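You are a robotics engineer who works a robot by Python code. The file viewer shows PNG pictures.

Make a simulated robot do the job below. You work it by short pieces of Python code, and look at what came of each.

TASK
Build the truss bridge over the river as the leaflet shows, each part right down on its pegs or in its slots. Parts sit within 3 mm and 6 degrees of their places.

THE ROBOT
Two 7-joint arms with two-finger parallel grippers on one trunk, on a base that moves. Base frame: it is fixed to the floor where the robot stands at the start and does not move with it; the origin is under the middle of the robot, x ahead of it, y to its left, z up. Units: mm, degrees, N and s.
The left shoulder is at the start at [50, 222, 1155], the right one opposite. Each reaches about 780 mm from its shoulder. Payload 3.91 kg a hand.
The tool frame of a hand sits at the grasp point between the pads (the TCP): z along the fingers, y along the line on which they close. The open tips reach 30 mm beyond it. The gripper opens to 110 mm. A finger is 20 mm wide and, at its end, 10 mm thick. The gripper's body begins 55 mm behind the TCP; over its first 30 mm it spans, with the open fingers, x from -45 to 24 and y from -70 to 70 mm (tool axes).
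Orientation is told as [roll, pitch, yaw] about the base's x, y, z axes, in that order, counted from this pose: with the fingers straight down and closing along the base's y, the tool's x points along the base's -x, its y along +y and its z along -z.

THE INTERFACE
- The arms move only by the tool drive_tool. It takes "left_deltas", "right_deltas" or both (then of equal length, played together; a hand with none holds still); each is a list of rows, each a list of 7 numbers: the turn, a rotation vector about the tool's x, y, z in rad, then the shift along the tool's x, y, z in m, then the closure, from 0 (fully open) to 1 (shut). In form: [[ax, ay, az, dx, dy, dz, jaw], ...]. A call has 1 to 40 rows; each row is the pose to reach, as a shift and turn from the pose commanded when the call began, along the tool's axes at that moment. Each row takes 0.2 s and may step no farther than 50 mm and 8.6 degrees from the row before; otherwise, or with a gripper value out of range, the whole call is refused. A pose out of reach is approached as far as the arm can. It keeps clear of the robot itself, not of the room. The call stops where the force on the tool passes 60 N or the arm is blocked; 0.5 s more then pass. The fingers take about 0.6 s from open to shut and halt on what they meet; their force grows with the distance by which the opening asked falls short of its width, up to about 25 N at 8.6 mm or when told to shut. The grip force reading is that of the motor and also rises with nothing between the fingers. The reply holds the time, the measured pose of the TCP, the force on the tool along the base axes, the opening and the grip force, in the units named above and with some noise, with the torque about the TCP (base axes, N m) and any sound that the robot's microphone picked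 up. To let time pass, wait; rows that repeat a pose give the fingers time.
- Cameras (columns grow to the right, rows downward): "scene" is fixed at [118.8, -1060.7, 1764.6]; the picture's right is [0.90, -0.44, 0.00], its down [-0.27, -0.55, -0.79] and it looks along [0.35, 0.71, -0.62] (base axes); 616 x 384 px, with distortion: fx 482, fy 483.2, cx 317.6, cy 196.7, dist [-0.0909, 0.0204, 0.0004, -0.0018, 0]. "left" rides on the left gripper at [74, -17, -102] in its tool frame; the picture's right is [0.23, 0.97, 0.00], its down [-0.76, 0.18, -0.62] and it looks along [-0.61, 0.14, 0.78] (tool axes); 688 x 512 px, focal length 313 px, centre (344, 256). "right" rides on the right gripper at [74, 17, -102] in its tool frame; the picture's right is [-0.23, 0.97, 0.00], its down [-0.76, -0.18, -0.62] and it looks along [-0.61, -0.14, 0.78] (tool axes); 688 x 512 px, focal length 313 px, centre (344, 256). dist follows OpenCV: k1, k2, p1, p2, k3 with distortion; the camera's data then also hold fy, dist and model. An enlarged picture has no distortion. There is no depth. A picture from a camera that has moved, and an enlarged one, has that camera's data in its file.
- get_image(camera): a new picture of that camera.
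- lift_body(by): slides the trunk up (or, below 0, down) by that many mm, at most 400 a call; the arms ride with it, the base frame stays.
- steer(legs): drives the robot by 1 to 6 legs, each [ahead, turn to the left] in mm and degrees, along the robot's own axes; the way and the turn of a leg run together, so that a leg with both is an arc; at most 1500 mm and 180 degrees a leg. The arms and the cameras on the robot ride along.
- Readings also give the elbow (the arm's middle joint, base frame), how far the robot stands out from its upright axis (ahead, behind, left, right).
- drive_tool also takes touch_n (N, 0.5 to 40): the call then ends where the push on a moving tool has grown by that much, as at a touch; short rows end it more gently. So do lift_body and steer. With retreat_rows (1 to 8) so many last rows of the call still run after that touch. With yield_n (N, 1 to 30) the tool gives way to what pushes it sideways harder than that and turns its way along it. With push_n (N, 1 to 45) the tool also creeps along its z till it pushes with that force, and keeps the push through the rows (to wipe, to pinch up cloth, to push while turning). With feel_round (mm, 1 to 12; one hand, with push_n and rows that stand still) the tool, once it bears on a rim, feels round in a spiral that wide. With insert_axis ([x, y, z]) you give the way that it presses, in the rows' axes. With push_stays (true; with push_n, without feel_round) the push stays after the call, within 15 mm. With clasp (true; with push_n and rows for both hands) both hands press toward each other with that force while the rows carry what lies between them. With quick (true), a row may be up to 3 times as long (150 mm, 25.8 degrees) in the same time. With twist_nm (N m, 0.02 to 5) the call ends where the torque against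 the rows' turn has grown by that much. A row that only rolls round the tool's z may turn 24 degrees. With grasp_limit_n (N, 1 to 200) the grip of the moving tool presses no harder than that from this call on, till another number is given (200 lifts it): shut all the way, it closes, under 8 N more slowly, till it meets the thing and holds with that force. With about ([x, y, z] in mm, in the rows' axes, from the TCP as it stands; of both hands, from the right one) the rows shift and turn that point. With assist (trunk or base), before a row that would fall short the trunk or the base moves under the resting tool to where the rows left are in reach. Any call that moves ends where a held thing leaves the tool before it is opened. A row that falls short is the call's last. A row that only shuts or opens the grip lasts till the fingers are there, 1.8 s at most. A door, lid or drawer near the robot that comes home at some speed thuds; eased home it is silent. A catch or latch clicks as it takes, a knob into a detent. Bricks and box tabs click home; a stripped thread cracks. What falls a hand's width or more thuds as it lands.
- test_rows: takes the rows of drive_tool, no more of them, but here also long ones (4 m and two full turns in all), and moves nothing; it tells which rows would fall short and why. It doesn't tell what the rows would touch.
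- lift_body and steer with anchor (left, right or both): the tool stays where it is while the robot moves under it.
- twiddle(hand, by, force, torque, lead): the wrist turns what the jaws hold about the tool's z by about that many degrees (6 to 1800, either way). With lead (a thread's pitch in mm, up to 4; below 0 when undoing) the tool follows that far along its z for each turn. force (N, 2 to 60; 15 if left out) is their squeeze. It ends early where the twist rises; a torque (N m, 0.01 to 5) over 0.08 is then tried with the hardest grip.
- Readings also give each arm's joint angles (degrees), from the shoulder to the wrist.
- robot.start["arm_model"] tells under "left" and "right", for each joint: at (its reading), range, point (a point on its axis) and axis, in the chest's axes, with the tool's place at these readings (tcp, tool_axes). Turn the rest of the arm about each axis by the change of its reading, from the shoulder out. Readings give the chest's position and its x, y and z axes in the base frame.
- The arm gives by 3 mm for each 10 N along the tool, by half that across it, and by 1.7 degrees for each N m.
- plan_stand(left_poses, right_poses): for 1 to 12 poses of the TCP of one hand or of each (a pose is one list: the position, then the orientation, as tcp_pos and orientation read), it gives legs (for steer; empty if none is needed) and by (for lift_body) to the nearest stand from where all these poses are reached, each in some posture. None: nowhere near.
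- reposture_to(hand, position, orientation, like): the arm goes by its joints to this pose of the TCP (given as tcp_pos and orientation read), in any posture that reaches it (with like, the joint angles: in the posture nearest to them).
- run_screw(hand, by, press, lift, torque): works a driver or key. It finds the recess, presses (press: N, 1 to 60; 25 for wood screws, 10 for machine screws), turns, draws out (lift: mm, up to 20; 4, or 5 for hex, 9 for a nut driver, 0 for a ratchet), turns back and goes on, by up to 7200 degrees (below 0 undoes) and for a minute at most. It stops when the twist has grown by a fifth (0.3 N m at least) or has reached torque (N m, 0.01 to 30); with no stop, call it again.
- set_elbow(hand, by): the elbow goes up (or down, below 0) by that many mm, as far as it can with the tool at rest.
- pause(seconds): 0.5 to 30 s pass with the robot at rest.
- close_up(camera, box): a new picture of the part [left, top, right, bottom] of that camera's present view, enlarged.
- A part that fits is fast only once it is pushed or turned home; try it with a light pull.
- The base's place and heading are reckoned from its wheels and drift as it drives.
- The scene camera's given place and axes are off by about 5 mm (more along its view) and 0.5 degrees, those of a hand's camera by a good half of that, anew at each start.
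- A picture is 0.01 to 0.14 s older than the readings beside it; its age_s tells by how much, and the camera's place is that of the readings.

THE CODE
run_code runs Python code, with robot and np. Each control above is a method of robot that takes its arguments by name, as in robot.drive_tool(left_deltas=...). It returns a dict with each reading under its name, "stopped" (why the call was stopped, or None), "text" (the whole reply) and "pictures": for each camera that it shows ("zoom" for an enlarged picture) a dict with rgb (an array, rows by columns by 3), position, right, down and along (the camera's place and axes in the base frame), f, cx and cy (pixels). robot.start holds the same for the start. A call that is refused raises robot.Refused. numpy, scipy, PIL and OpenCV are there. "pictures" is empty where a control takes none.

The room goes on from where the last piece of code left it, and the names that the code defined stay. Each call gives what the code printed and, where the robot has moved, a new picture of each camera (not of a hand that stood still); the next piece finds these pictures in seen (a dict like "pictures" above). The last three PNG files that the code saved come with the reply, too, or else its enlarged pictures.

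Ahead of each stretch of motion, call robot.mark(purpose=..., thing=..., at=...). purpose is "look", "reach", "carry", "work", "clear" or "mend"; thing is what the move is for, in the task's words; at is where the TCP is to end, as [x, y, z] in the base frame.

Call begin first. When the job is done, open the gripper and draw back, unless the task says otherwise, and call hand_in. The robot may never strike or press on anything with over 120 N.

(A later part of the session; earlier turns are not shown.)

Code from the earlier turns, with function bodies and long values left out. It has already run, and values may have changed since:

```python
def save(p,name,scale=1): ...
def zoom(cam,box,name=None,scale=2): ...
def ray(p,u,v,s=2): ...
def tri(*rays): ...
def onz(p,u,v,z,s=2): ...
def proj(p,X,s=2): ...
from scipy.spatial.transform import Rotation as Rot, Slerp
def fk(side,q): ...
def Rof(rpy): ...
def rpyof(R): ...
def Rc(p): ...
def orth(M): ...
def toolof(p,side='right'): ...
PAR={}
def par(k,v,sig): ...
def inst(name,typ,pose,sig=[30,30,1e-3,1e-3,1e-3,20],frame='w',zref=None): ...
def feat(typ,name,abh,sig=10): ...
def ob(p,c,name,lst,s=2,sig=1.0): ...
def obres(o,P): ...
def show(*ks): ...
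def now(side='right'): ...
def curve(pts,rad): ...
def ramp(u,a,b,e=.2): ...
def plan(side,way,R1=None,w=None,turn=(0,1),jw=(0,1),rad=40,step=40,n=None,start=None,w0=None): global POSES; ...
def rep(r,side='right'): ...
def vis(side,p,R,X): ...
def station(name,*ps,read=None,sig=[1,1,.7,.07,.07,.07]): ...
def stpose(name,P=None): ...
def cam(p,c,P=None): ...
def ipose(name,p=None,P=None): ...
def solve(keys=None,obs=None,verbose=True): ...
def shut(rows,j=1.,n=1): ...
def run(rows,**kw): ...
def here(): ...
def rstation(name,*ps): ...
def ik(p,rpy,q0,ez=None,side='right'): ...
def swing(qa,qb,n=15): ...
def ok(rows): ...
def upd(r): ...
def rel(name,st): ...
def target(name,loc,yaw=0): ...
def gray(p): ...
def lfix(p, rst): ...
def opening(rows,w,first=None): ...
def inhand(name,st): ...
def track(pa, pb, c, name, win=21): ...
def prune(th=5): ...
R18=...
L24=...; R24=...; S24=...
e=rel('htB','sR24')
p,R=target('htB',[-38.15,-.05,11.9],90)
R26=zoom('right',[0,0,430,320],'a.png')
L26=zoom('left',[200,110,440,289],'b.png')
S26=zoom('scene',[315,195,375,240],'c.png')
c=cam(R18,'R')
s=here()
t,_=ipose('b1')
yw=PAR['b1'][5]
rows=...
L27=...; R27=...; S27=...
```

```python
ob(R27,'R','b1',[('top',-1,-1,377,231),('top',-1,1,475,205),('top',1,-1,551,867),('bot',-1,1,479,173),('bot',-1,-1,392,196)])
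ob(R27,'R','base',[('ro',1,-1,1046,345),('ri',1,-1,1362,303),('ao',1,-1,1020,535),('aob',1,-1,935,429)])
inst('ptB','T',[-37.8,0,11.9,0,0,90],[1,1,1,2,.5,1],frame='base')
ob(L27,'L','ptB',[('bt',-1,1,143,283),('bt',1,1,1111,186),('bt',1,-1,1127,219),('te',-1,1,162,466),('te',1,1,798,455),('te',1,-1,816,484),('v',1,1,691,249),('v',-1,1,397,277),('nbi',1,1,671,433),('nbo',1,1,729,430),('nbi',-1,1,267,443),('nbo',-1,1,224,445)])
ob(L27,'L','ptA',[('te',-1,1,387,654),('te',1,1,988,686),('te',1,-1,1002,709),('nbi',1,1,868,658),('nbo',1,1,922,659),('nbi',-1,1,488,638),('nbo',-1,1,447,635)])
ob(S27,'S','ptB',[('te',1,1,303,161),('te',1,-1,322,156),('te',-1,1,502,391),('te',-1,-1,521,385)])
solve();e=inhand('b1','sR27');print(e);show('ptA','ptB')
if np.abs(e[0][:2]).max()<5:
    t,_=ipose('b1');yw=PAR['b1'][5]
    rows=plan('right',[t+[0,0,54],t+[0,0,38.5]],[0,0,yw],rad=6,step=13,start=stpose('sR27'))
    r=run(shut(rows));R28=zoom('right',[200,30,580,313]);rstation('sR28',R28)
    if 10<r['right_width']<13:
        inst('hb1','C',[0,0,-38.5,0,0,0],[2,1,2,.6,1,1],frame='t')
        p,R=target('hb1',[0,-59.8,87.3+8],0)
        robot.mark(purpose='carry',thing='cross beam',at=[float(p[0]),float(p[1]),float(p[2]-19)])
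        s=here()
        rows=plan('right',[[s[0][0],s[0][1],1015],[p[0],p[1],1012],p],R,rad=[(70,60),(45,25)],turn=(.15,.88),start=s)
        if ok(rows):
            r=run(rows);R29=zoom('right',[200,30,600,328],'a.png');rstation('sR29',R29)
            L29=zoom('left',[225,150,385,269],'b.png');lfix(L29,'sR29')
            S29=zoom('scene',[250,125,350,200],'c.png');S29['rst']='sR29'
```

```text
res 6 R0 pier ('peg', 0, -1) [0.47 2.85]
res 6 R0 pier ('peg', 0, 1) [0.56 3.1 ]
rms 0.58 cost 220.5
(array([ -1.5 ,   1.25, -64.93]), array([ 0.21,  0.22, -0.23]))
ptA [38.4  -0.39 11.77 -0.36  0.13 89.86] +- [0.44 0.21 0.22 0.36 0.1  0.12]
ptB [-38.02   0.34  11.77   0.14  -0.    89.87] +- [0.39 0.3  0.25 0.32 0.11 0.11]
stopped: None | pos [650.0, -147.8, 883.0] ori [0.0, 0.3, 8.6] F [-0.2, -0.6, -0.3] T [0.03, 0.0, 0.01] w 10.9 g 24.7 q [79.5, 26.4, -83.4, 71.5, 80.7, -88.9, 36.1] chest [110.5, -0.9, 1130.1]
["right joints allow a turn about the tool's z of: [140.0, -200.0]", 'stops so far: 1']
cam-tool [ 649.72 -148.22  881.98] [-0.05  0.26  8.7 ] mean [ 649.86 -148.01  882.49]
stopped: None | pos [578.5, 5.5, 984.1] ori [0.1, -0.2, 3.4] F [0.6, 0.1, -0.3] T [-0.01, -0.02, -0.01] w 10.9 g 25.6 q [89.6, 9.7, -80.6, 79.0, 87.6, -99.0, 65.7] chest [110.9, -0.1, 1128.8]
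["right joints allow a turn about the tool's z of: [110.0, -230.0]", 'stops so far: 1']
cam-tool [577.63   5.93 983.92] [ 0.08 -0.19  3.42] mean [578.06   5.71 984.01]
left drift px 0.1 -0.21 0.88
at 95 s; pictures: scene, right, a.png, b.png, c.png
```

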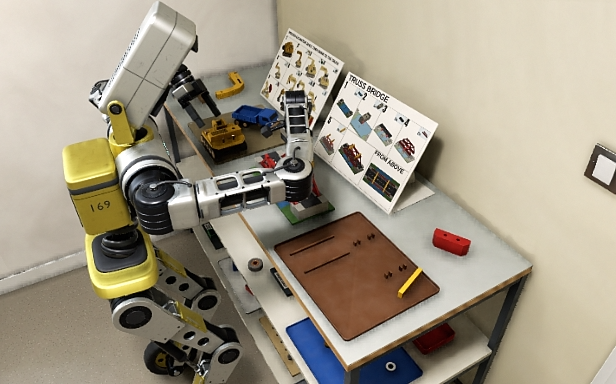

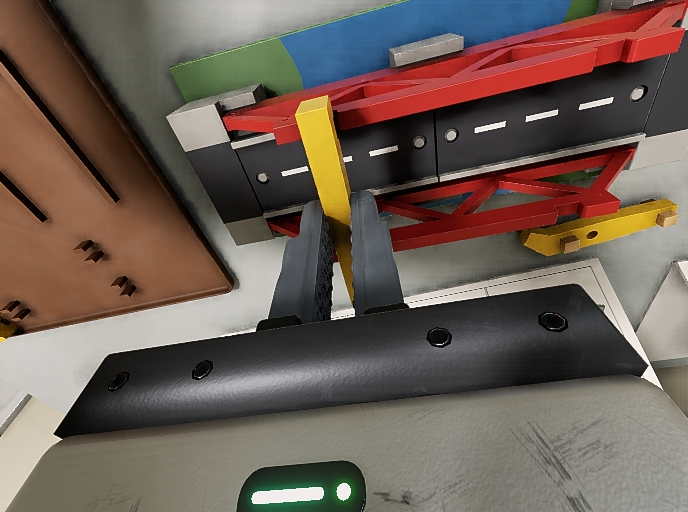

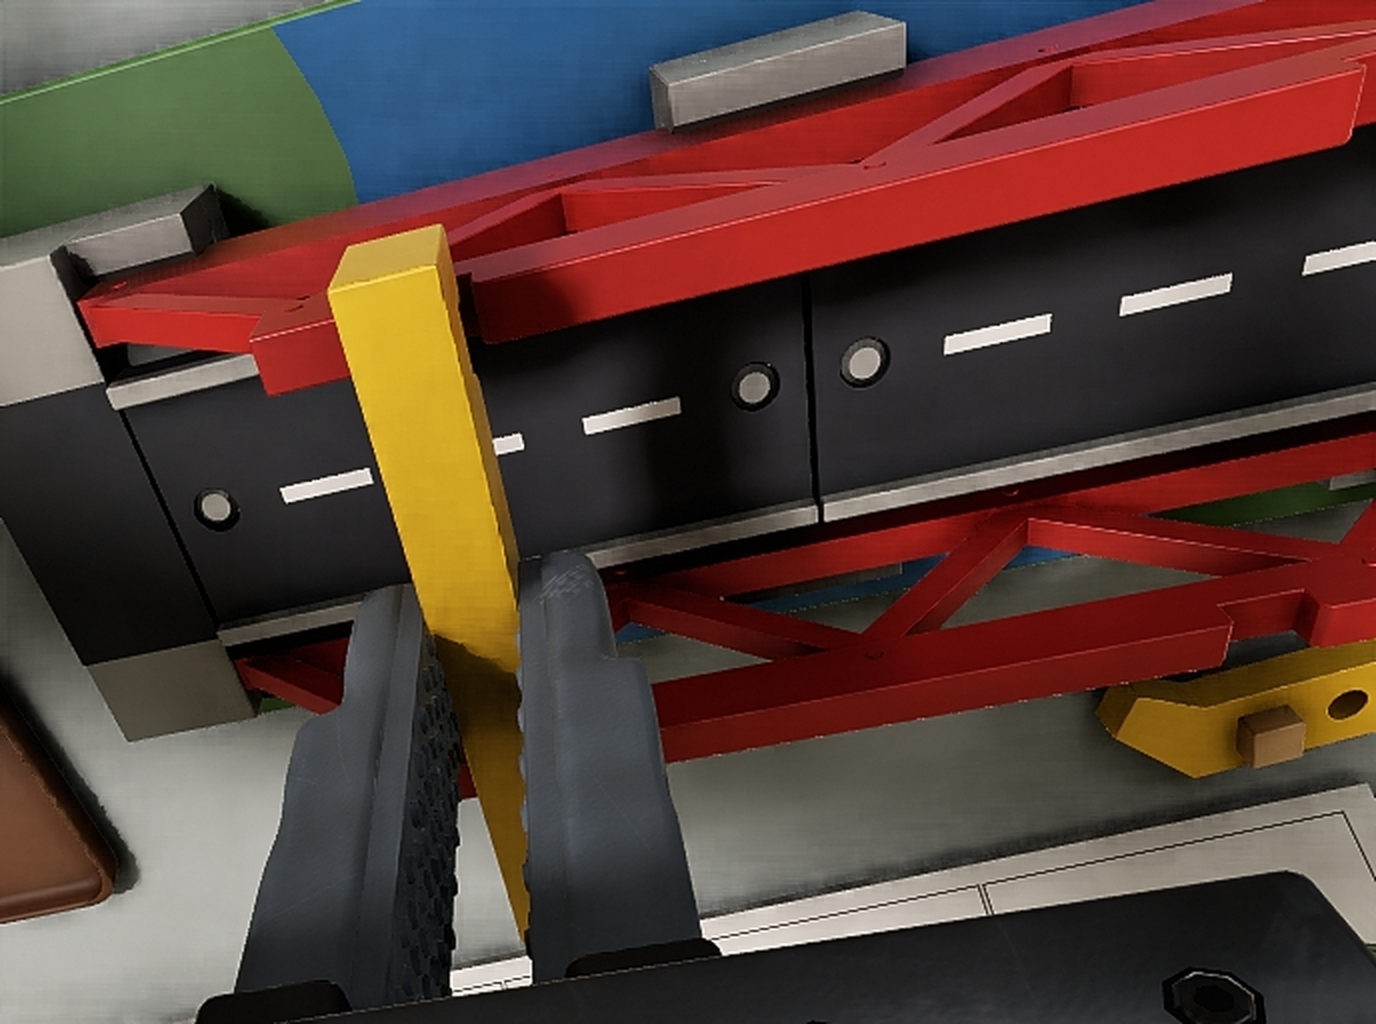

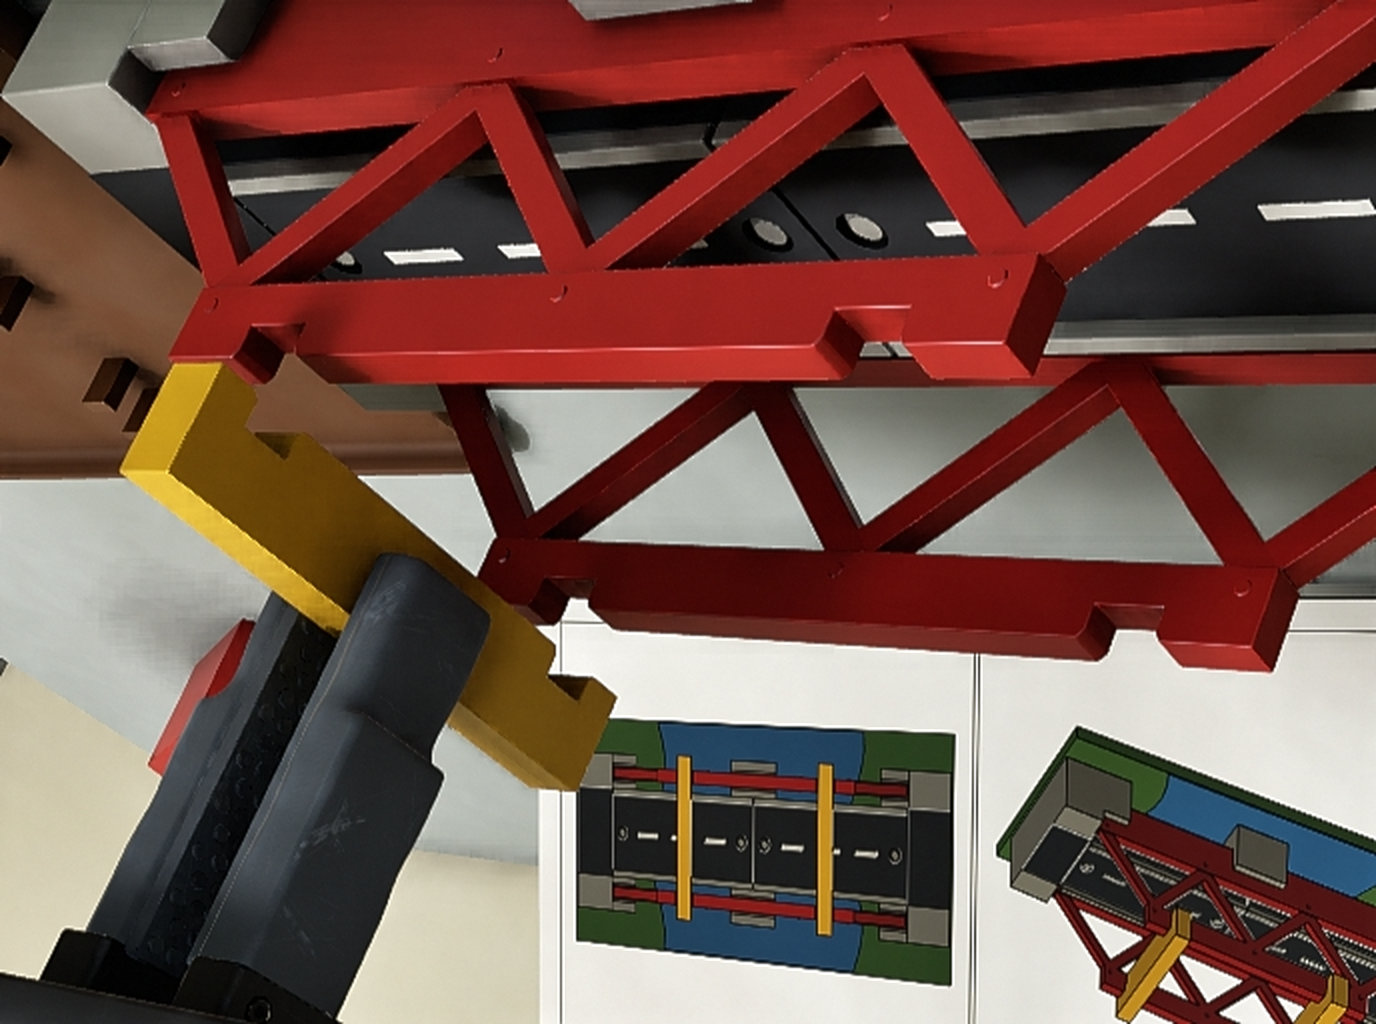

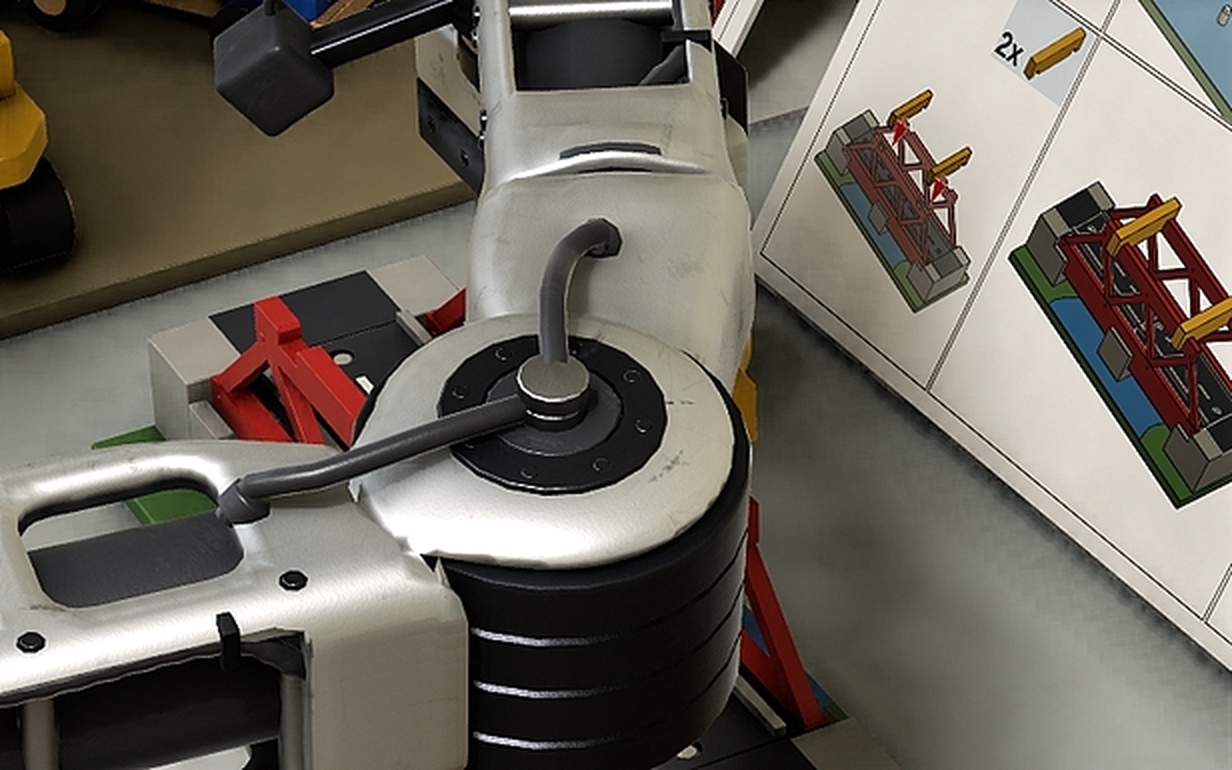

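```python
ob(R29,'R','hb1',[('top',-1,-1,328,291),('top',-1,1,437,265),('bot',-1,1,441,223),('bot',-1,-1,348,246)])
ob(R29,'R','ptB',[('te',-1,1,250,341),('te',-1,-1,270,396),('ni',-1,-1,494,345),('ni',1,-1,1339,144),('nbi',-1,1,472,273),('v',1,1,1071,66),('v',-1,1,559,192)],sig=1.3)
ob(R29,'R','ptA',[('nbi',1,1,1217,605),('nbo',1,1,1305,591),('ni',1,-1,1214,668),('v',1,1,1029,518)],sig=1.3)
ob(R29,'R','base',[('apeg',0,-1,215,507),('ri',-1,-1,104,382),('ro',1,-1,83,666),('ao',1,-1,129,742),('kNR',1,1,272,28),('wall',-1,-1,179,212)])
ob(R29,'R','ppier3',[('peg',0,-1,754,385),('peg',0,1,864,360),('top',-1,-1,666,84),('top',-1,1,906,22)])
ob(L29,'L','hb1',[('top',-1,-1,119,470),('top',-1,1,168,473),('bot',-1,1,223,363),('bot',-1,-1,174,363),('top',1,1,575,791),('bot',1,1,617,697),('top',1,-1,532,787),('no',-1,1,245,427),('ni',-1,1,287,459),('ni',1,1,546,674),('no',1,1,577,701)])
ob(L29,'L','ptB',[('te',-1,1,167,358),('nbo',-1,1,251,326),('nbi',-1,1,305,324),('nbi',1,1,836,309),('nbo',1,1,913,306),('te',1,1,1002,342)])
ob(L29,'L','ptA',[('nbo',-1,1,545,576),('nbi',-1,1,598,579),('nbi',1,1,1096,604),('nbo',1,1,1166,607),('te',1,-1,1271,673)])
solve();show('hb1','ptA','ptB','C.ni','C.no','T.nbi','T.nbo');print(rel('hb1','sR29'))
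def notch(n_,s_):
    v=PAR[n_];return v[:3]+Rot.from_euler('xyz',v[3:],degrees=True).apply([s_*(PAR['T.nbi'][0]+PAR['T.nbo'][0])/2,0,69.6])
for s_ in(-1,1): print(notch('ptA',s_),notch('ptB',s_))
```

```text
res 6 R0 pier ('peg', 0, -1) [0.48 2.85]
res 6 R0 pier ('peg', 0, 1) [0.56 3.1 ]
res 36 L hpier ('top', 1, 1) [ 2.43 -0.68]
rms 0.59 cost 239.9
hb1 [  0.2    0.12 -37.75  -0.11  -0.16  -0.27] +- [0.23 0.24 0.49 0.4  0.16 0.21]
ptA [38.17 -0.23 11.8  -0.13  0.05 89.88] +- [0.4  0.17 0.21 0.32 0.08 0.1 ]
ptB [-38.18   0.3   11.89   0.38   0.03  89.89] +- [0.3  0.17 0.21 0.25 0.08 0.08]
C.ni [33.24  5.68  5.54] +- [0.2  0.16 0.25]
C.no [42.38  5.67  5.7 ] +- [0.21 0.16 0.25]
T.nbi [53.46  3.62 69.57] +- [0.11 0.13 0.2 ]
T.nbo [66.45  3.61 69.44] +- [0.13 0.15 0.21]
(array([ -0.13, -60.03,  95.93]), array([-0.03, -0.37, -0.25]))
[ 37.88 -60.13  81.45] [-37.83 -59.62  81.52]
[38.13 59.78 81.35] [-37.61  60.29  81.45]
at 95 s; pictures: none, as the robot has not moved
```

```python
s=stpose('sR29');p=s[0]+[.1,.15,-20.0]
rows=plan('right',[p+[0,0,-4]],None,step=2.5,start=s)
r=run(rows,touch_n=5);print(p)
R30=zoom('right',[200,30,600,328],'a.png');rstation('sR30',R30)
L30=zoom('left',[225,150,385,269],'b.png');lfix(L30,'sR30')
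```

```text
stopped: stopped in row 13 (right hand): the force on the tool changed by as much as was asked; the commanded pose now lies on the row's line, as far along as the tool got | pos [577.7, 7.0, 963.7] ori [0.1, -0.2, 3.4] F [-0.3, -0.5, 0.8] T [0.02, 0.01, 0.0] w 10.9 g 25.0 q [87.8, 9.9, -82.5, 79.5, 86.4, -96.5, 65.8] chest [110.7, -0.4, 1131.6]
["right joints allow a turn about the tool's z of: [110.0, -230.0]", 'stops so far: 1', "stopped in row 13 (right hand): the force on the tool changed by as much as was asked; the commanded pose now lies on the row's line, as far along as the tool got"]
cam-tool [577.99   7.62 964.91] [ 0.07 -0.1   3.51] mean [577.84   7.31 964.3 ]
[578.28   6.21 963.71]
left drift px 0.09 0.01 0.88
at 98 s; pictures: scene, right, a.png, b.png
```

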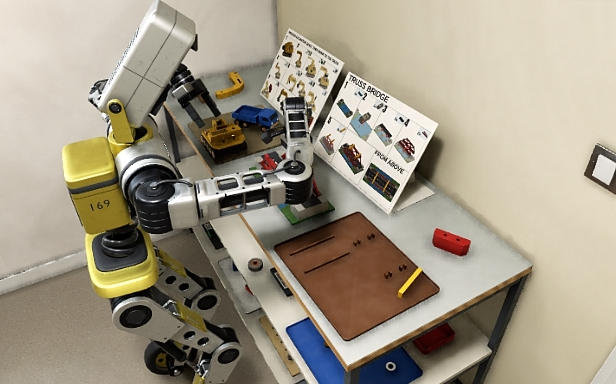

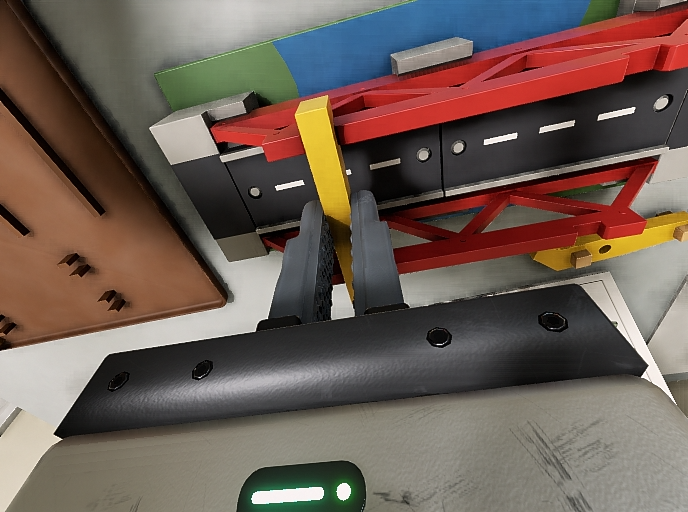

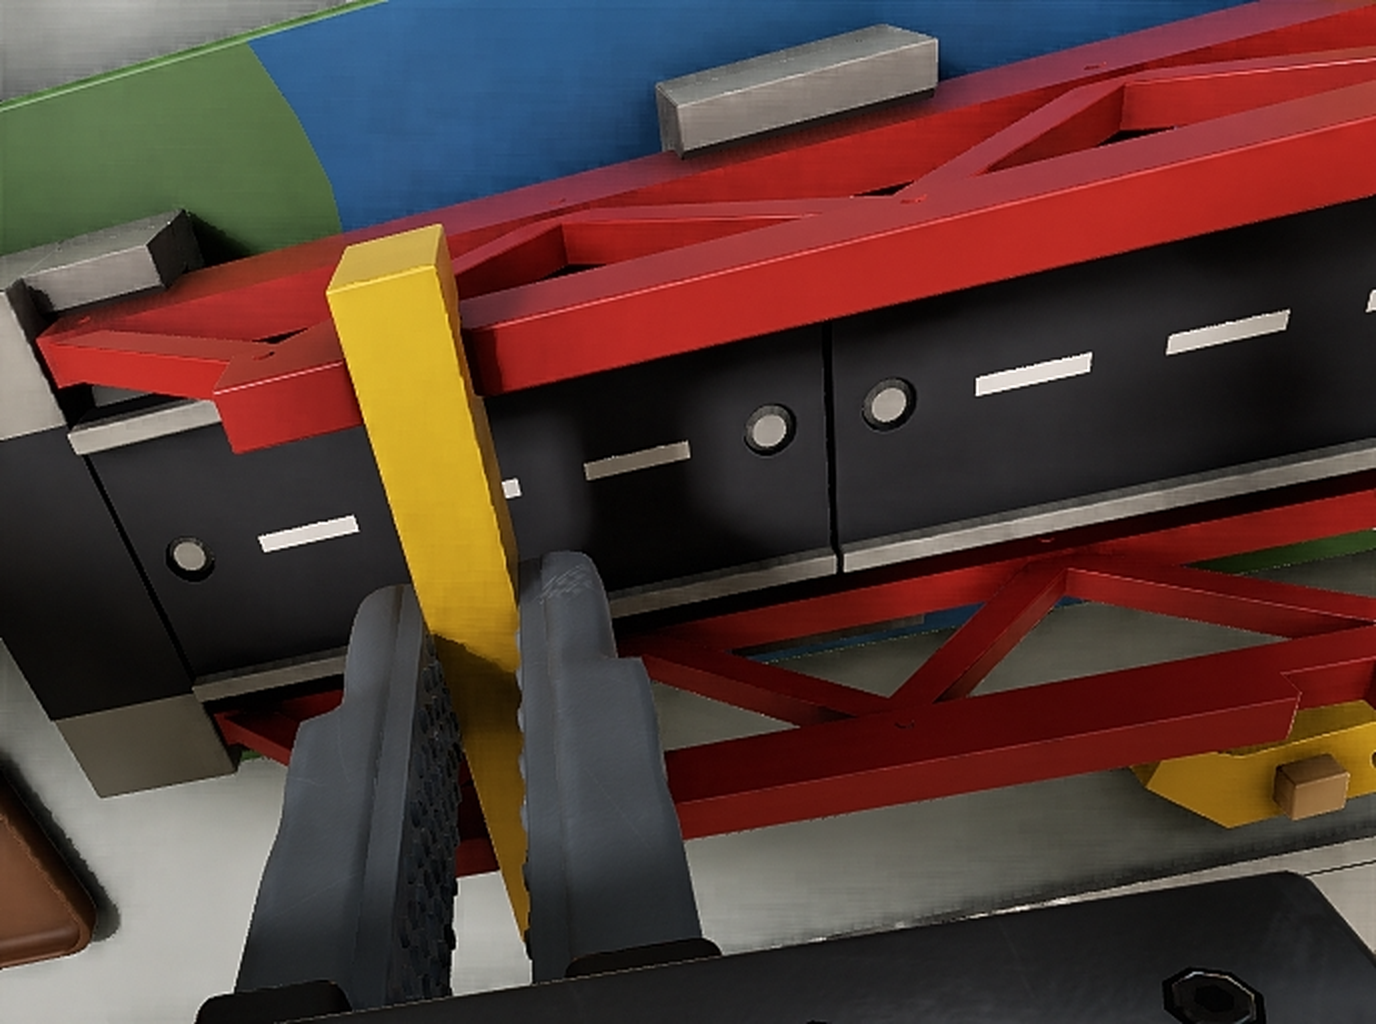

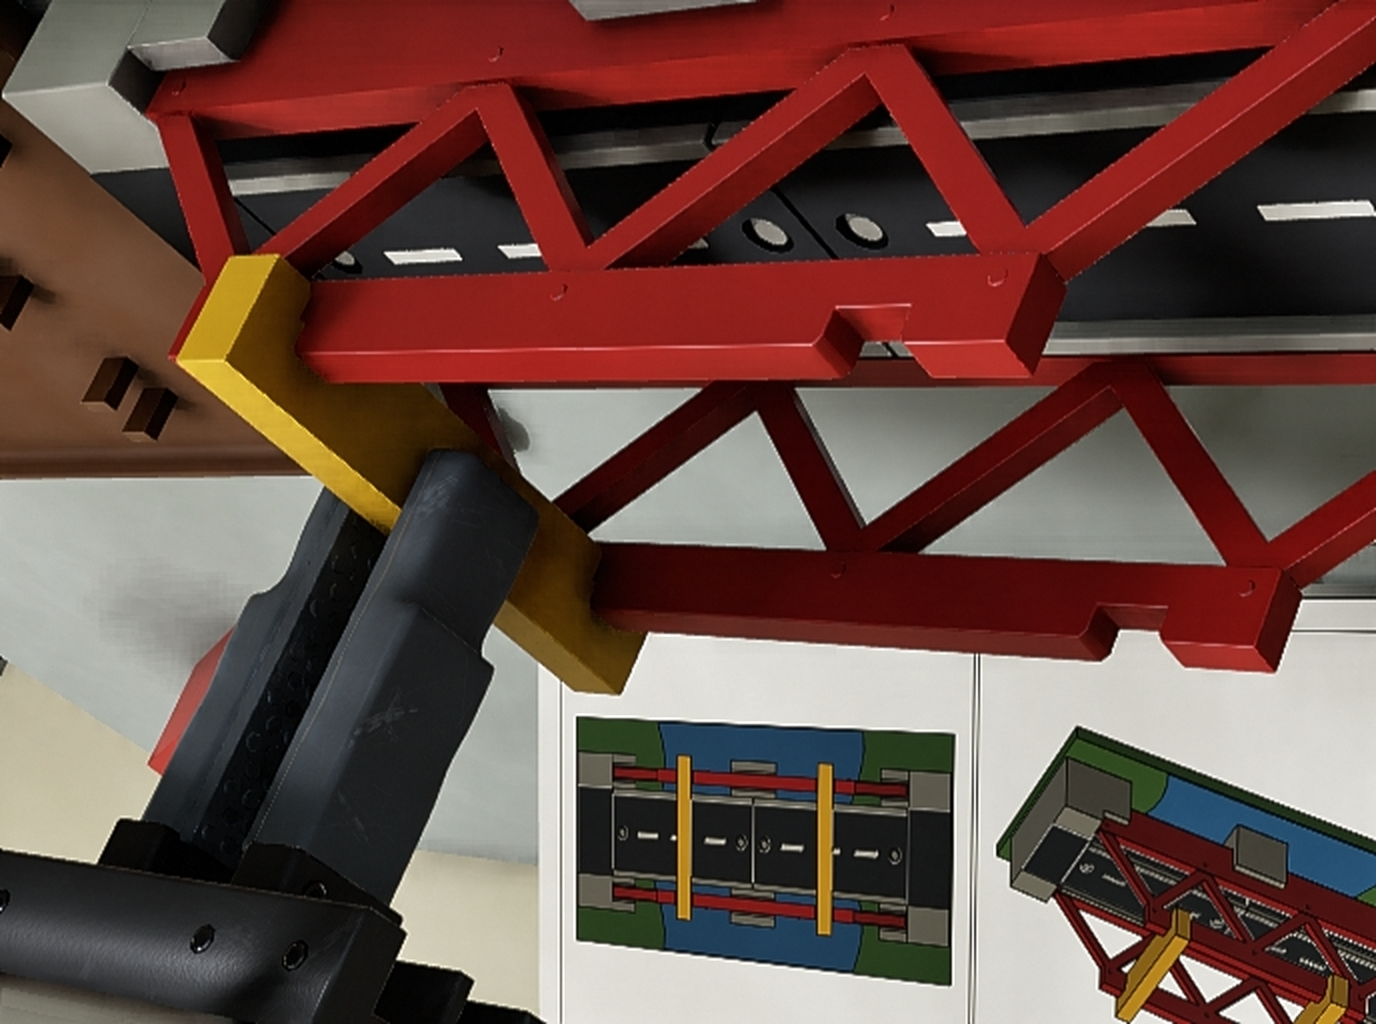

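```python
s=here()
robot.mark(purpose='clear',thing='cross beam',at=[578,7,1005])
r=run([[0,0,0,0,0,0,1-28/110]])
t,_=ipose('b2');yw=PAR['b2'][5]
robot.mark(purpose='reach',thing='second cross beam',at=[float(t[0]),float(t[1]),882])
rows=plan('right',[[s[0][0],s[0][1],1012],[t[0],t[1],965],[t[0],t[1],908]],[0,0,yw],w=28,rad=[(28,50),(90,45)],turn=(.12,.88),start=s)
if ok(rows):
    r=run(rows);R31=zoom('right',[200,30,580,313],'a.png');rstation('sR31',R31);print(r['right_elbow'])
    L31=zoom('left',[225,150,385,269],'b.png');lfix(L31,'sR31');S31=zoom('scene',[245,135,360,228],'c.png')
```

```text
stopped: None | pos [577.8, 7.0, 963.6] ori [0.1, -0.2, 3.4] F [-0.3, 0.3, -0.8] T [-0.01, 0.03, 0.03] w 28.0 g 0.1 q [87.8, 9.9, -82.5, 79.5, 86.4, -96.5, 65.8] chest [110.7, -0.4, 1131.6]
['left_mean force: [-0.19, 0.12, 0.38]', 'right_mean force: [0.22, 0.18, 0.18]', "right joints allow a turn about the tool's z of: [110.0, -230.0]", 'stops so far: 1']
cam-tool [577.96   7.61 964.78] [ 0.07 -0.08  3.5 ] mean [577.88   7.3  964.19]
stopped: None | pos [684.7, -439.5, 905.6] ori [0.1, 0.0, 25.6] F [-0.5, -0.3, -0.1] T [-0.01, -0.02, -0.01] w 28.0 g 0.1 q [83.2, 40.2, -80.8, 36.7, 83.1, -88.8, -29.5] chest [110.7, -0.4, 1131.5]
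["right joints allow a turn about the tool's z of: [200.0, -140.0]", 'stops so far: 1']
cam-tool [ 684.66 -436.89  907.1 ] [ 0.17  0.04 25.73] mean [ 684.68 -438.19  906.35]
[399.0, -398.4, 1103.0]
left drift px 0.1 -0.24 0.92
at 102 s; pictures: scene, right, a.png, b.png, c.png
```

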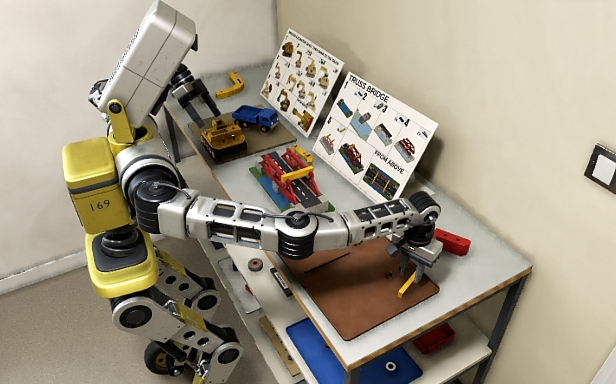

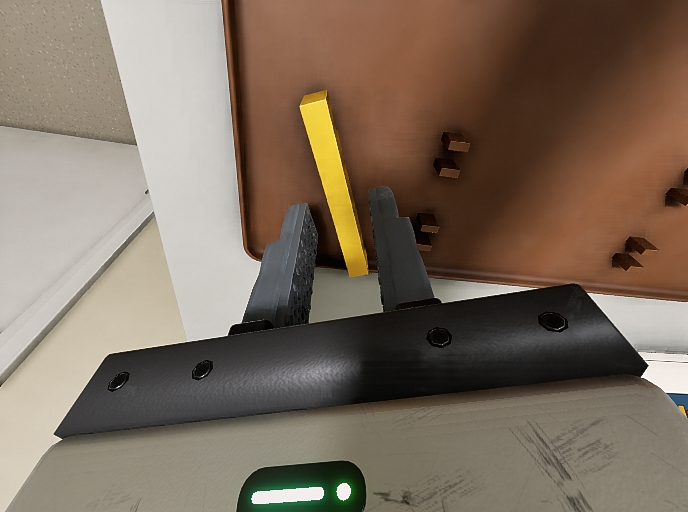

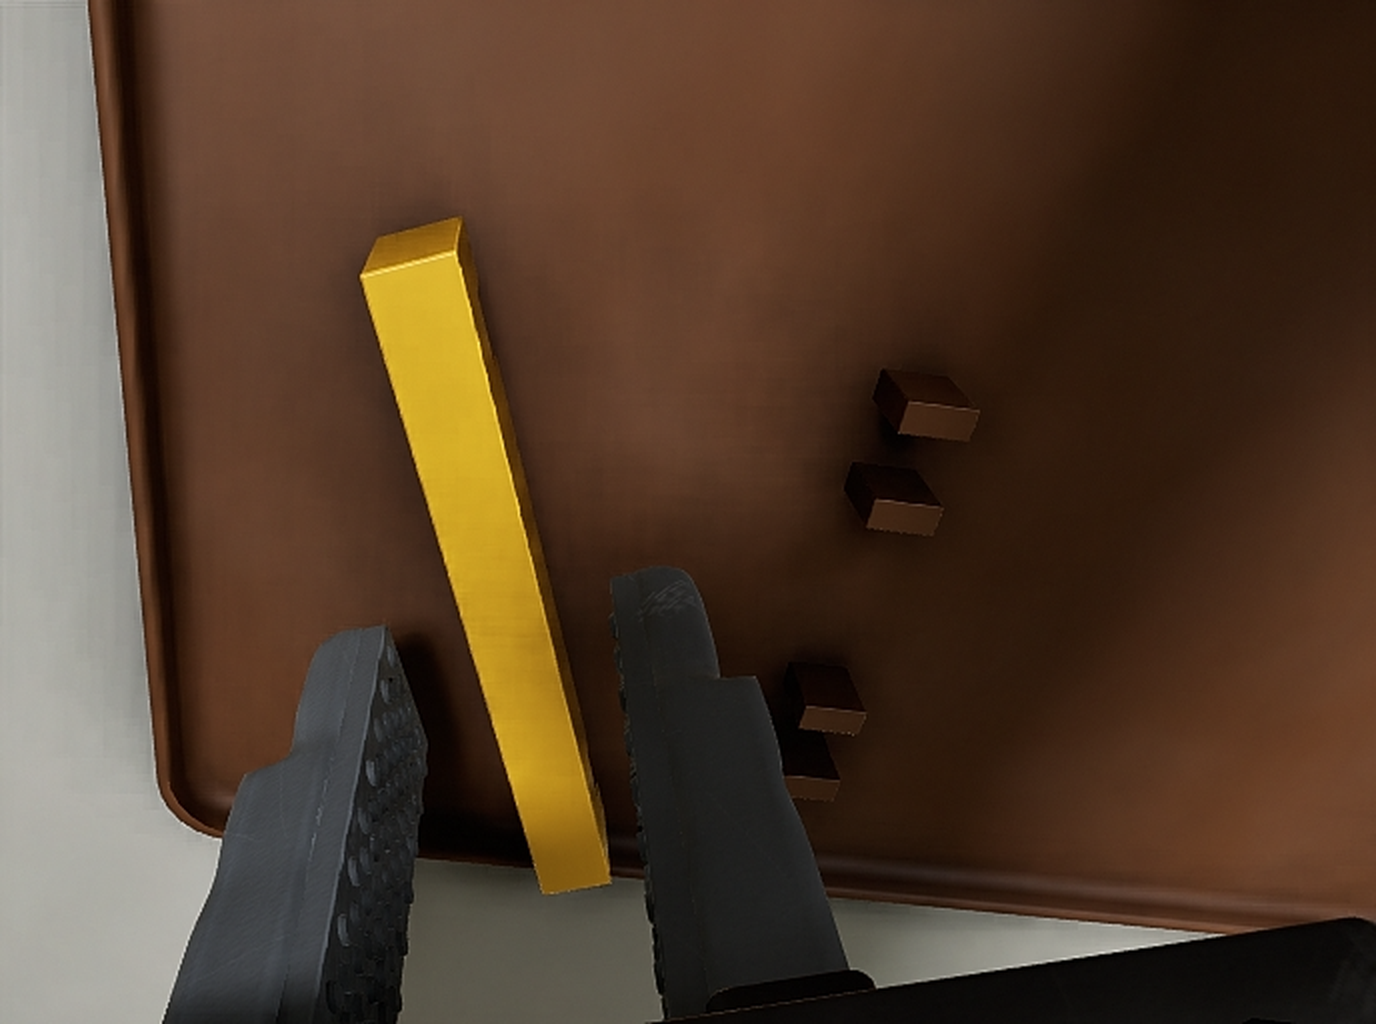

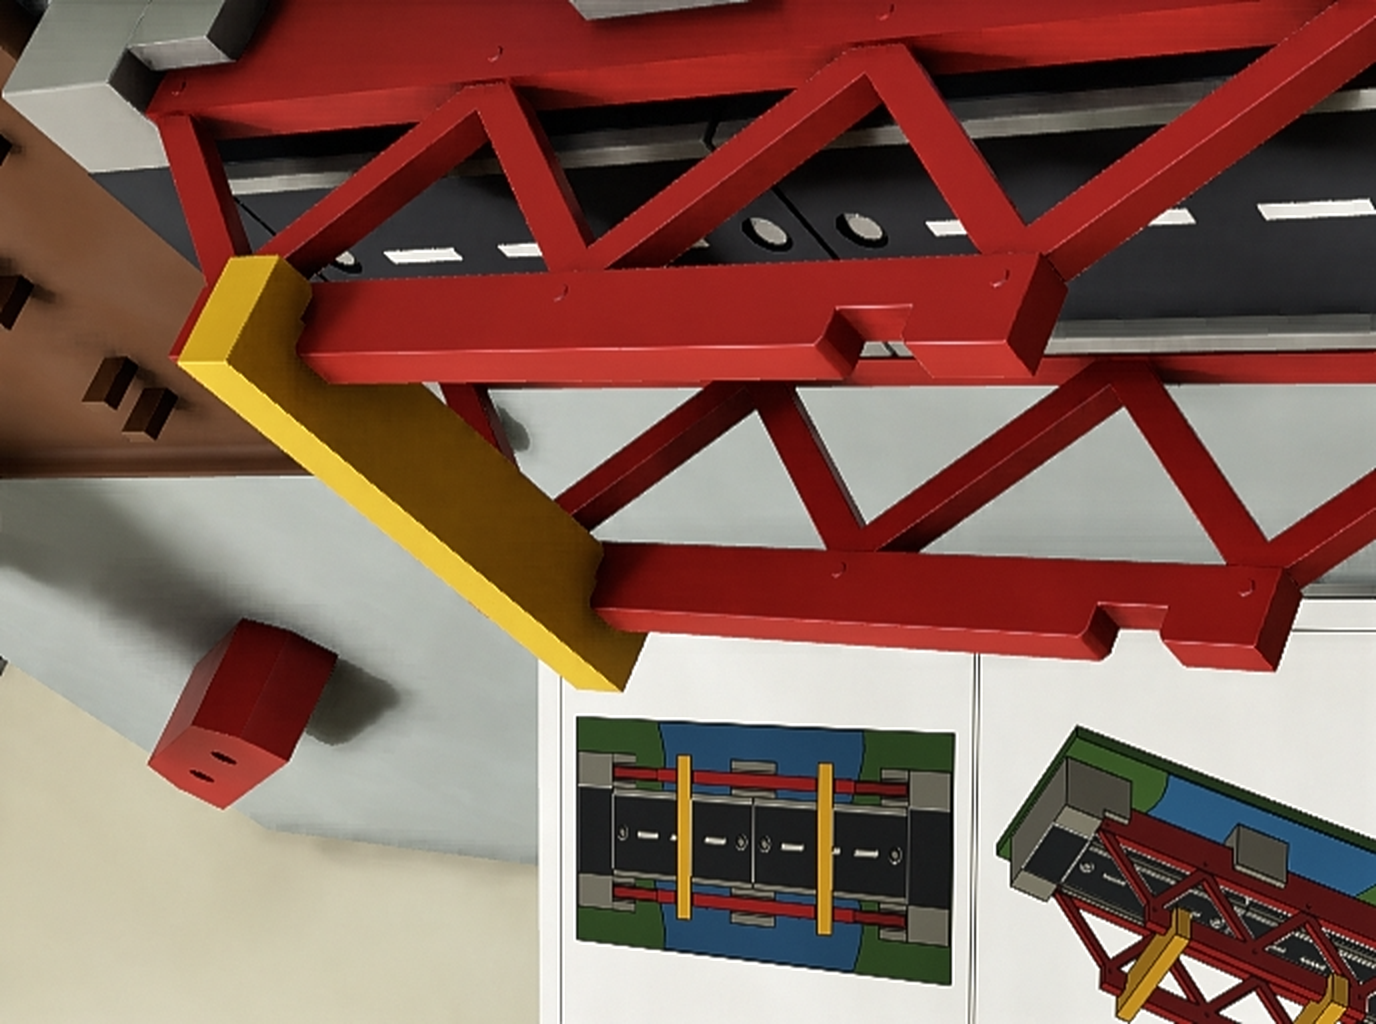

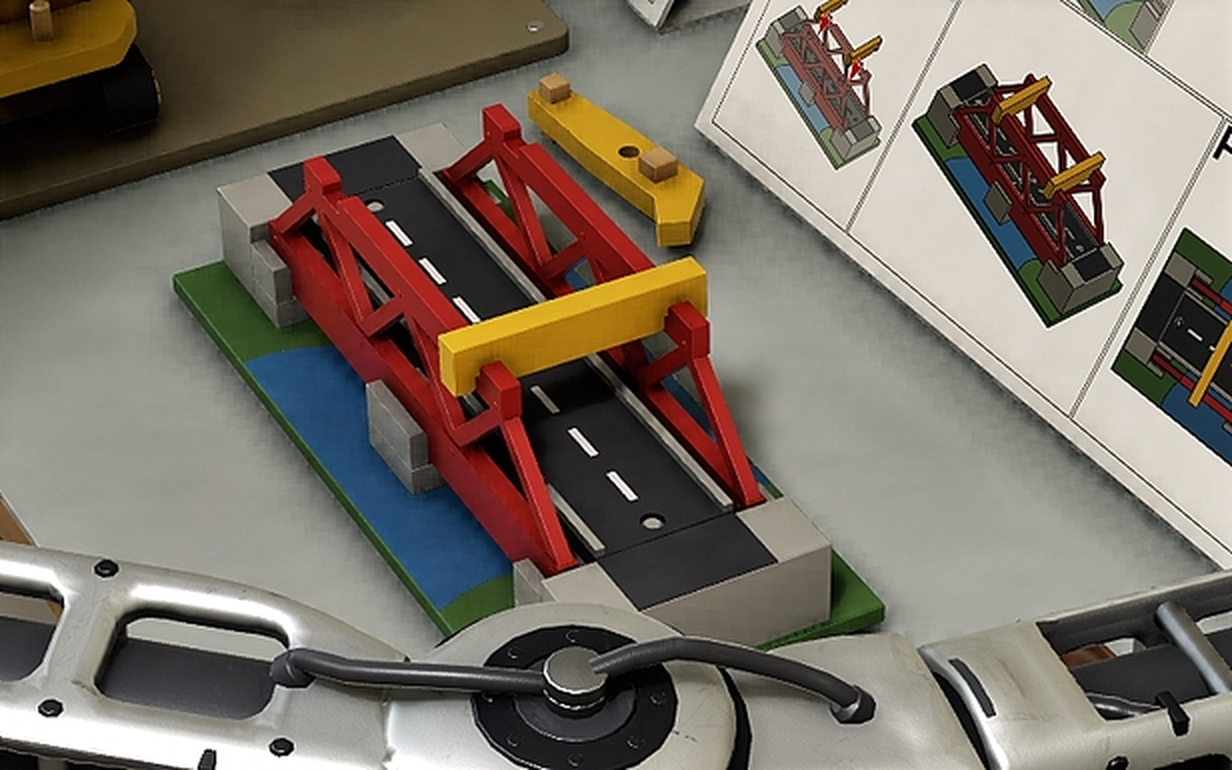

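```python
ob(R31,'R','b2',[('top',-1,-1,360,275),('top',-1,1,457,251),('top',1,-1,541,894),('top',1,1,611,883),('bot',-1,1,462,216),('bot',-1,-1,376,238)])
solve(verbose=False);e=inhand('b2','sR31');print(e)
if np.abs(e[0][:2]).max()<6:
    t,_=ipose('b2');yw=PAR['b2'][5]
    rows=plan('right',[t+[0,0,53],t+[0,0,38]],[0,0,yw],rad=6,step=13,start=stpose('sR31'))
    r=run(shut(rows))
    if 10<r['right_width']<13:
        inst('hb2','C',[0,0,-38,0,0,0],[2,1,2,.6,1,1],frame='t')
        p,R=target('hb2',[0.1,60.3,87.3+8],0)
        robot.mark(purpose='carry',thing='second cross beam',at=[float(p[0]),float(p[1]),float(p[2]-19)])
        s=here()
        rows=plan('right',[[s[0][0]-6,s[0][1]+4,985],[p[0],p[1],1018],p],R,rad=[(70,90),(55,28)],turn=(.12,.88),start=s)
        if ok(rows):
            r=run(rows);R32=zoom('right',[60,30,460,328],'a.png');rstation('sR32',R32)
            L32=zoom('left',[250,150,410,269],'b.png');lfix(L32,'sR32')
```

```text
rms 0.59 cost 242.3
(array([  2.46,  -1.6 , -62.65]), array([-0.14, -0.01,  0.13]))
stopped: None | pos [689.9, -438.4, 882.6] ori [0.1, 0.0, 25.6] F [-0.6, 0.1, -0.2] T [-0.01, -0.01, -0.01] w 10.9 g 25.0 q [81.0, 37.6, -80.3, 31.9, 82.8, -86.2, -31.7] chest [110.7, -0.4, 1131.4]
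["right joints allow a turn about the tool's z of: [200.0, -140.0]", 'stops so far: 1']
cam-tool [ 688.59 -437.77  882.2 ] [ 0.13  0.05 25.64] mean [ 689.25 -438.09  882.4 ]
stopped: None | pos [570.2, 125.1, 979.8] ori [-0.2, 0.2, 3.5] F [0.3, 0.2, -0.3] T [-0.01, 0.01, 0.0] w 10.8 g 24.8 q [89.6, -14.0, -80.9, 54.6, 84.2, -97.6, 64.7] chest [112.3, -0.1, 1134.8]
["right joints allow a turn about the tool's z of: [110.0, -230.0]", 'stops so far: 1']
cam-tool [568.56 126.14 979.8 ] [-0.33  0.    3.55] mean [569.38 125.62 979.8 ]
left drift px -0.11 -0.1 0.9
at 109 s; pictures: scene, right, a.png, b.png
```

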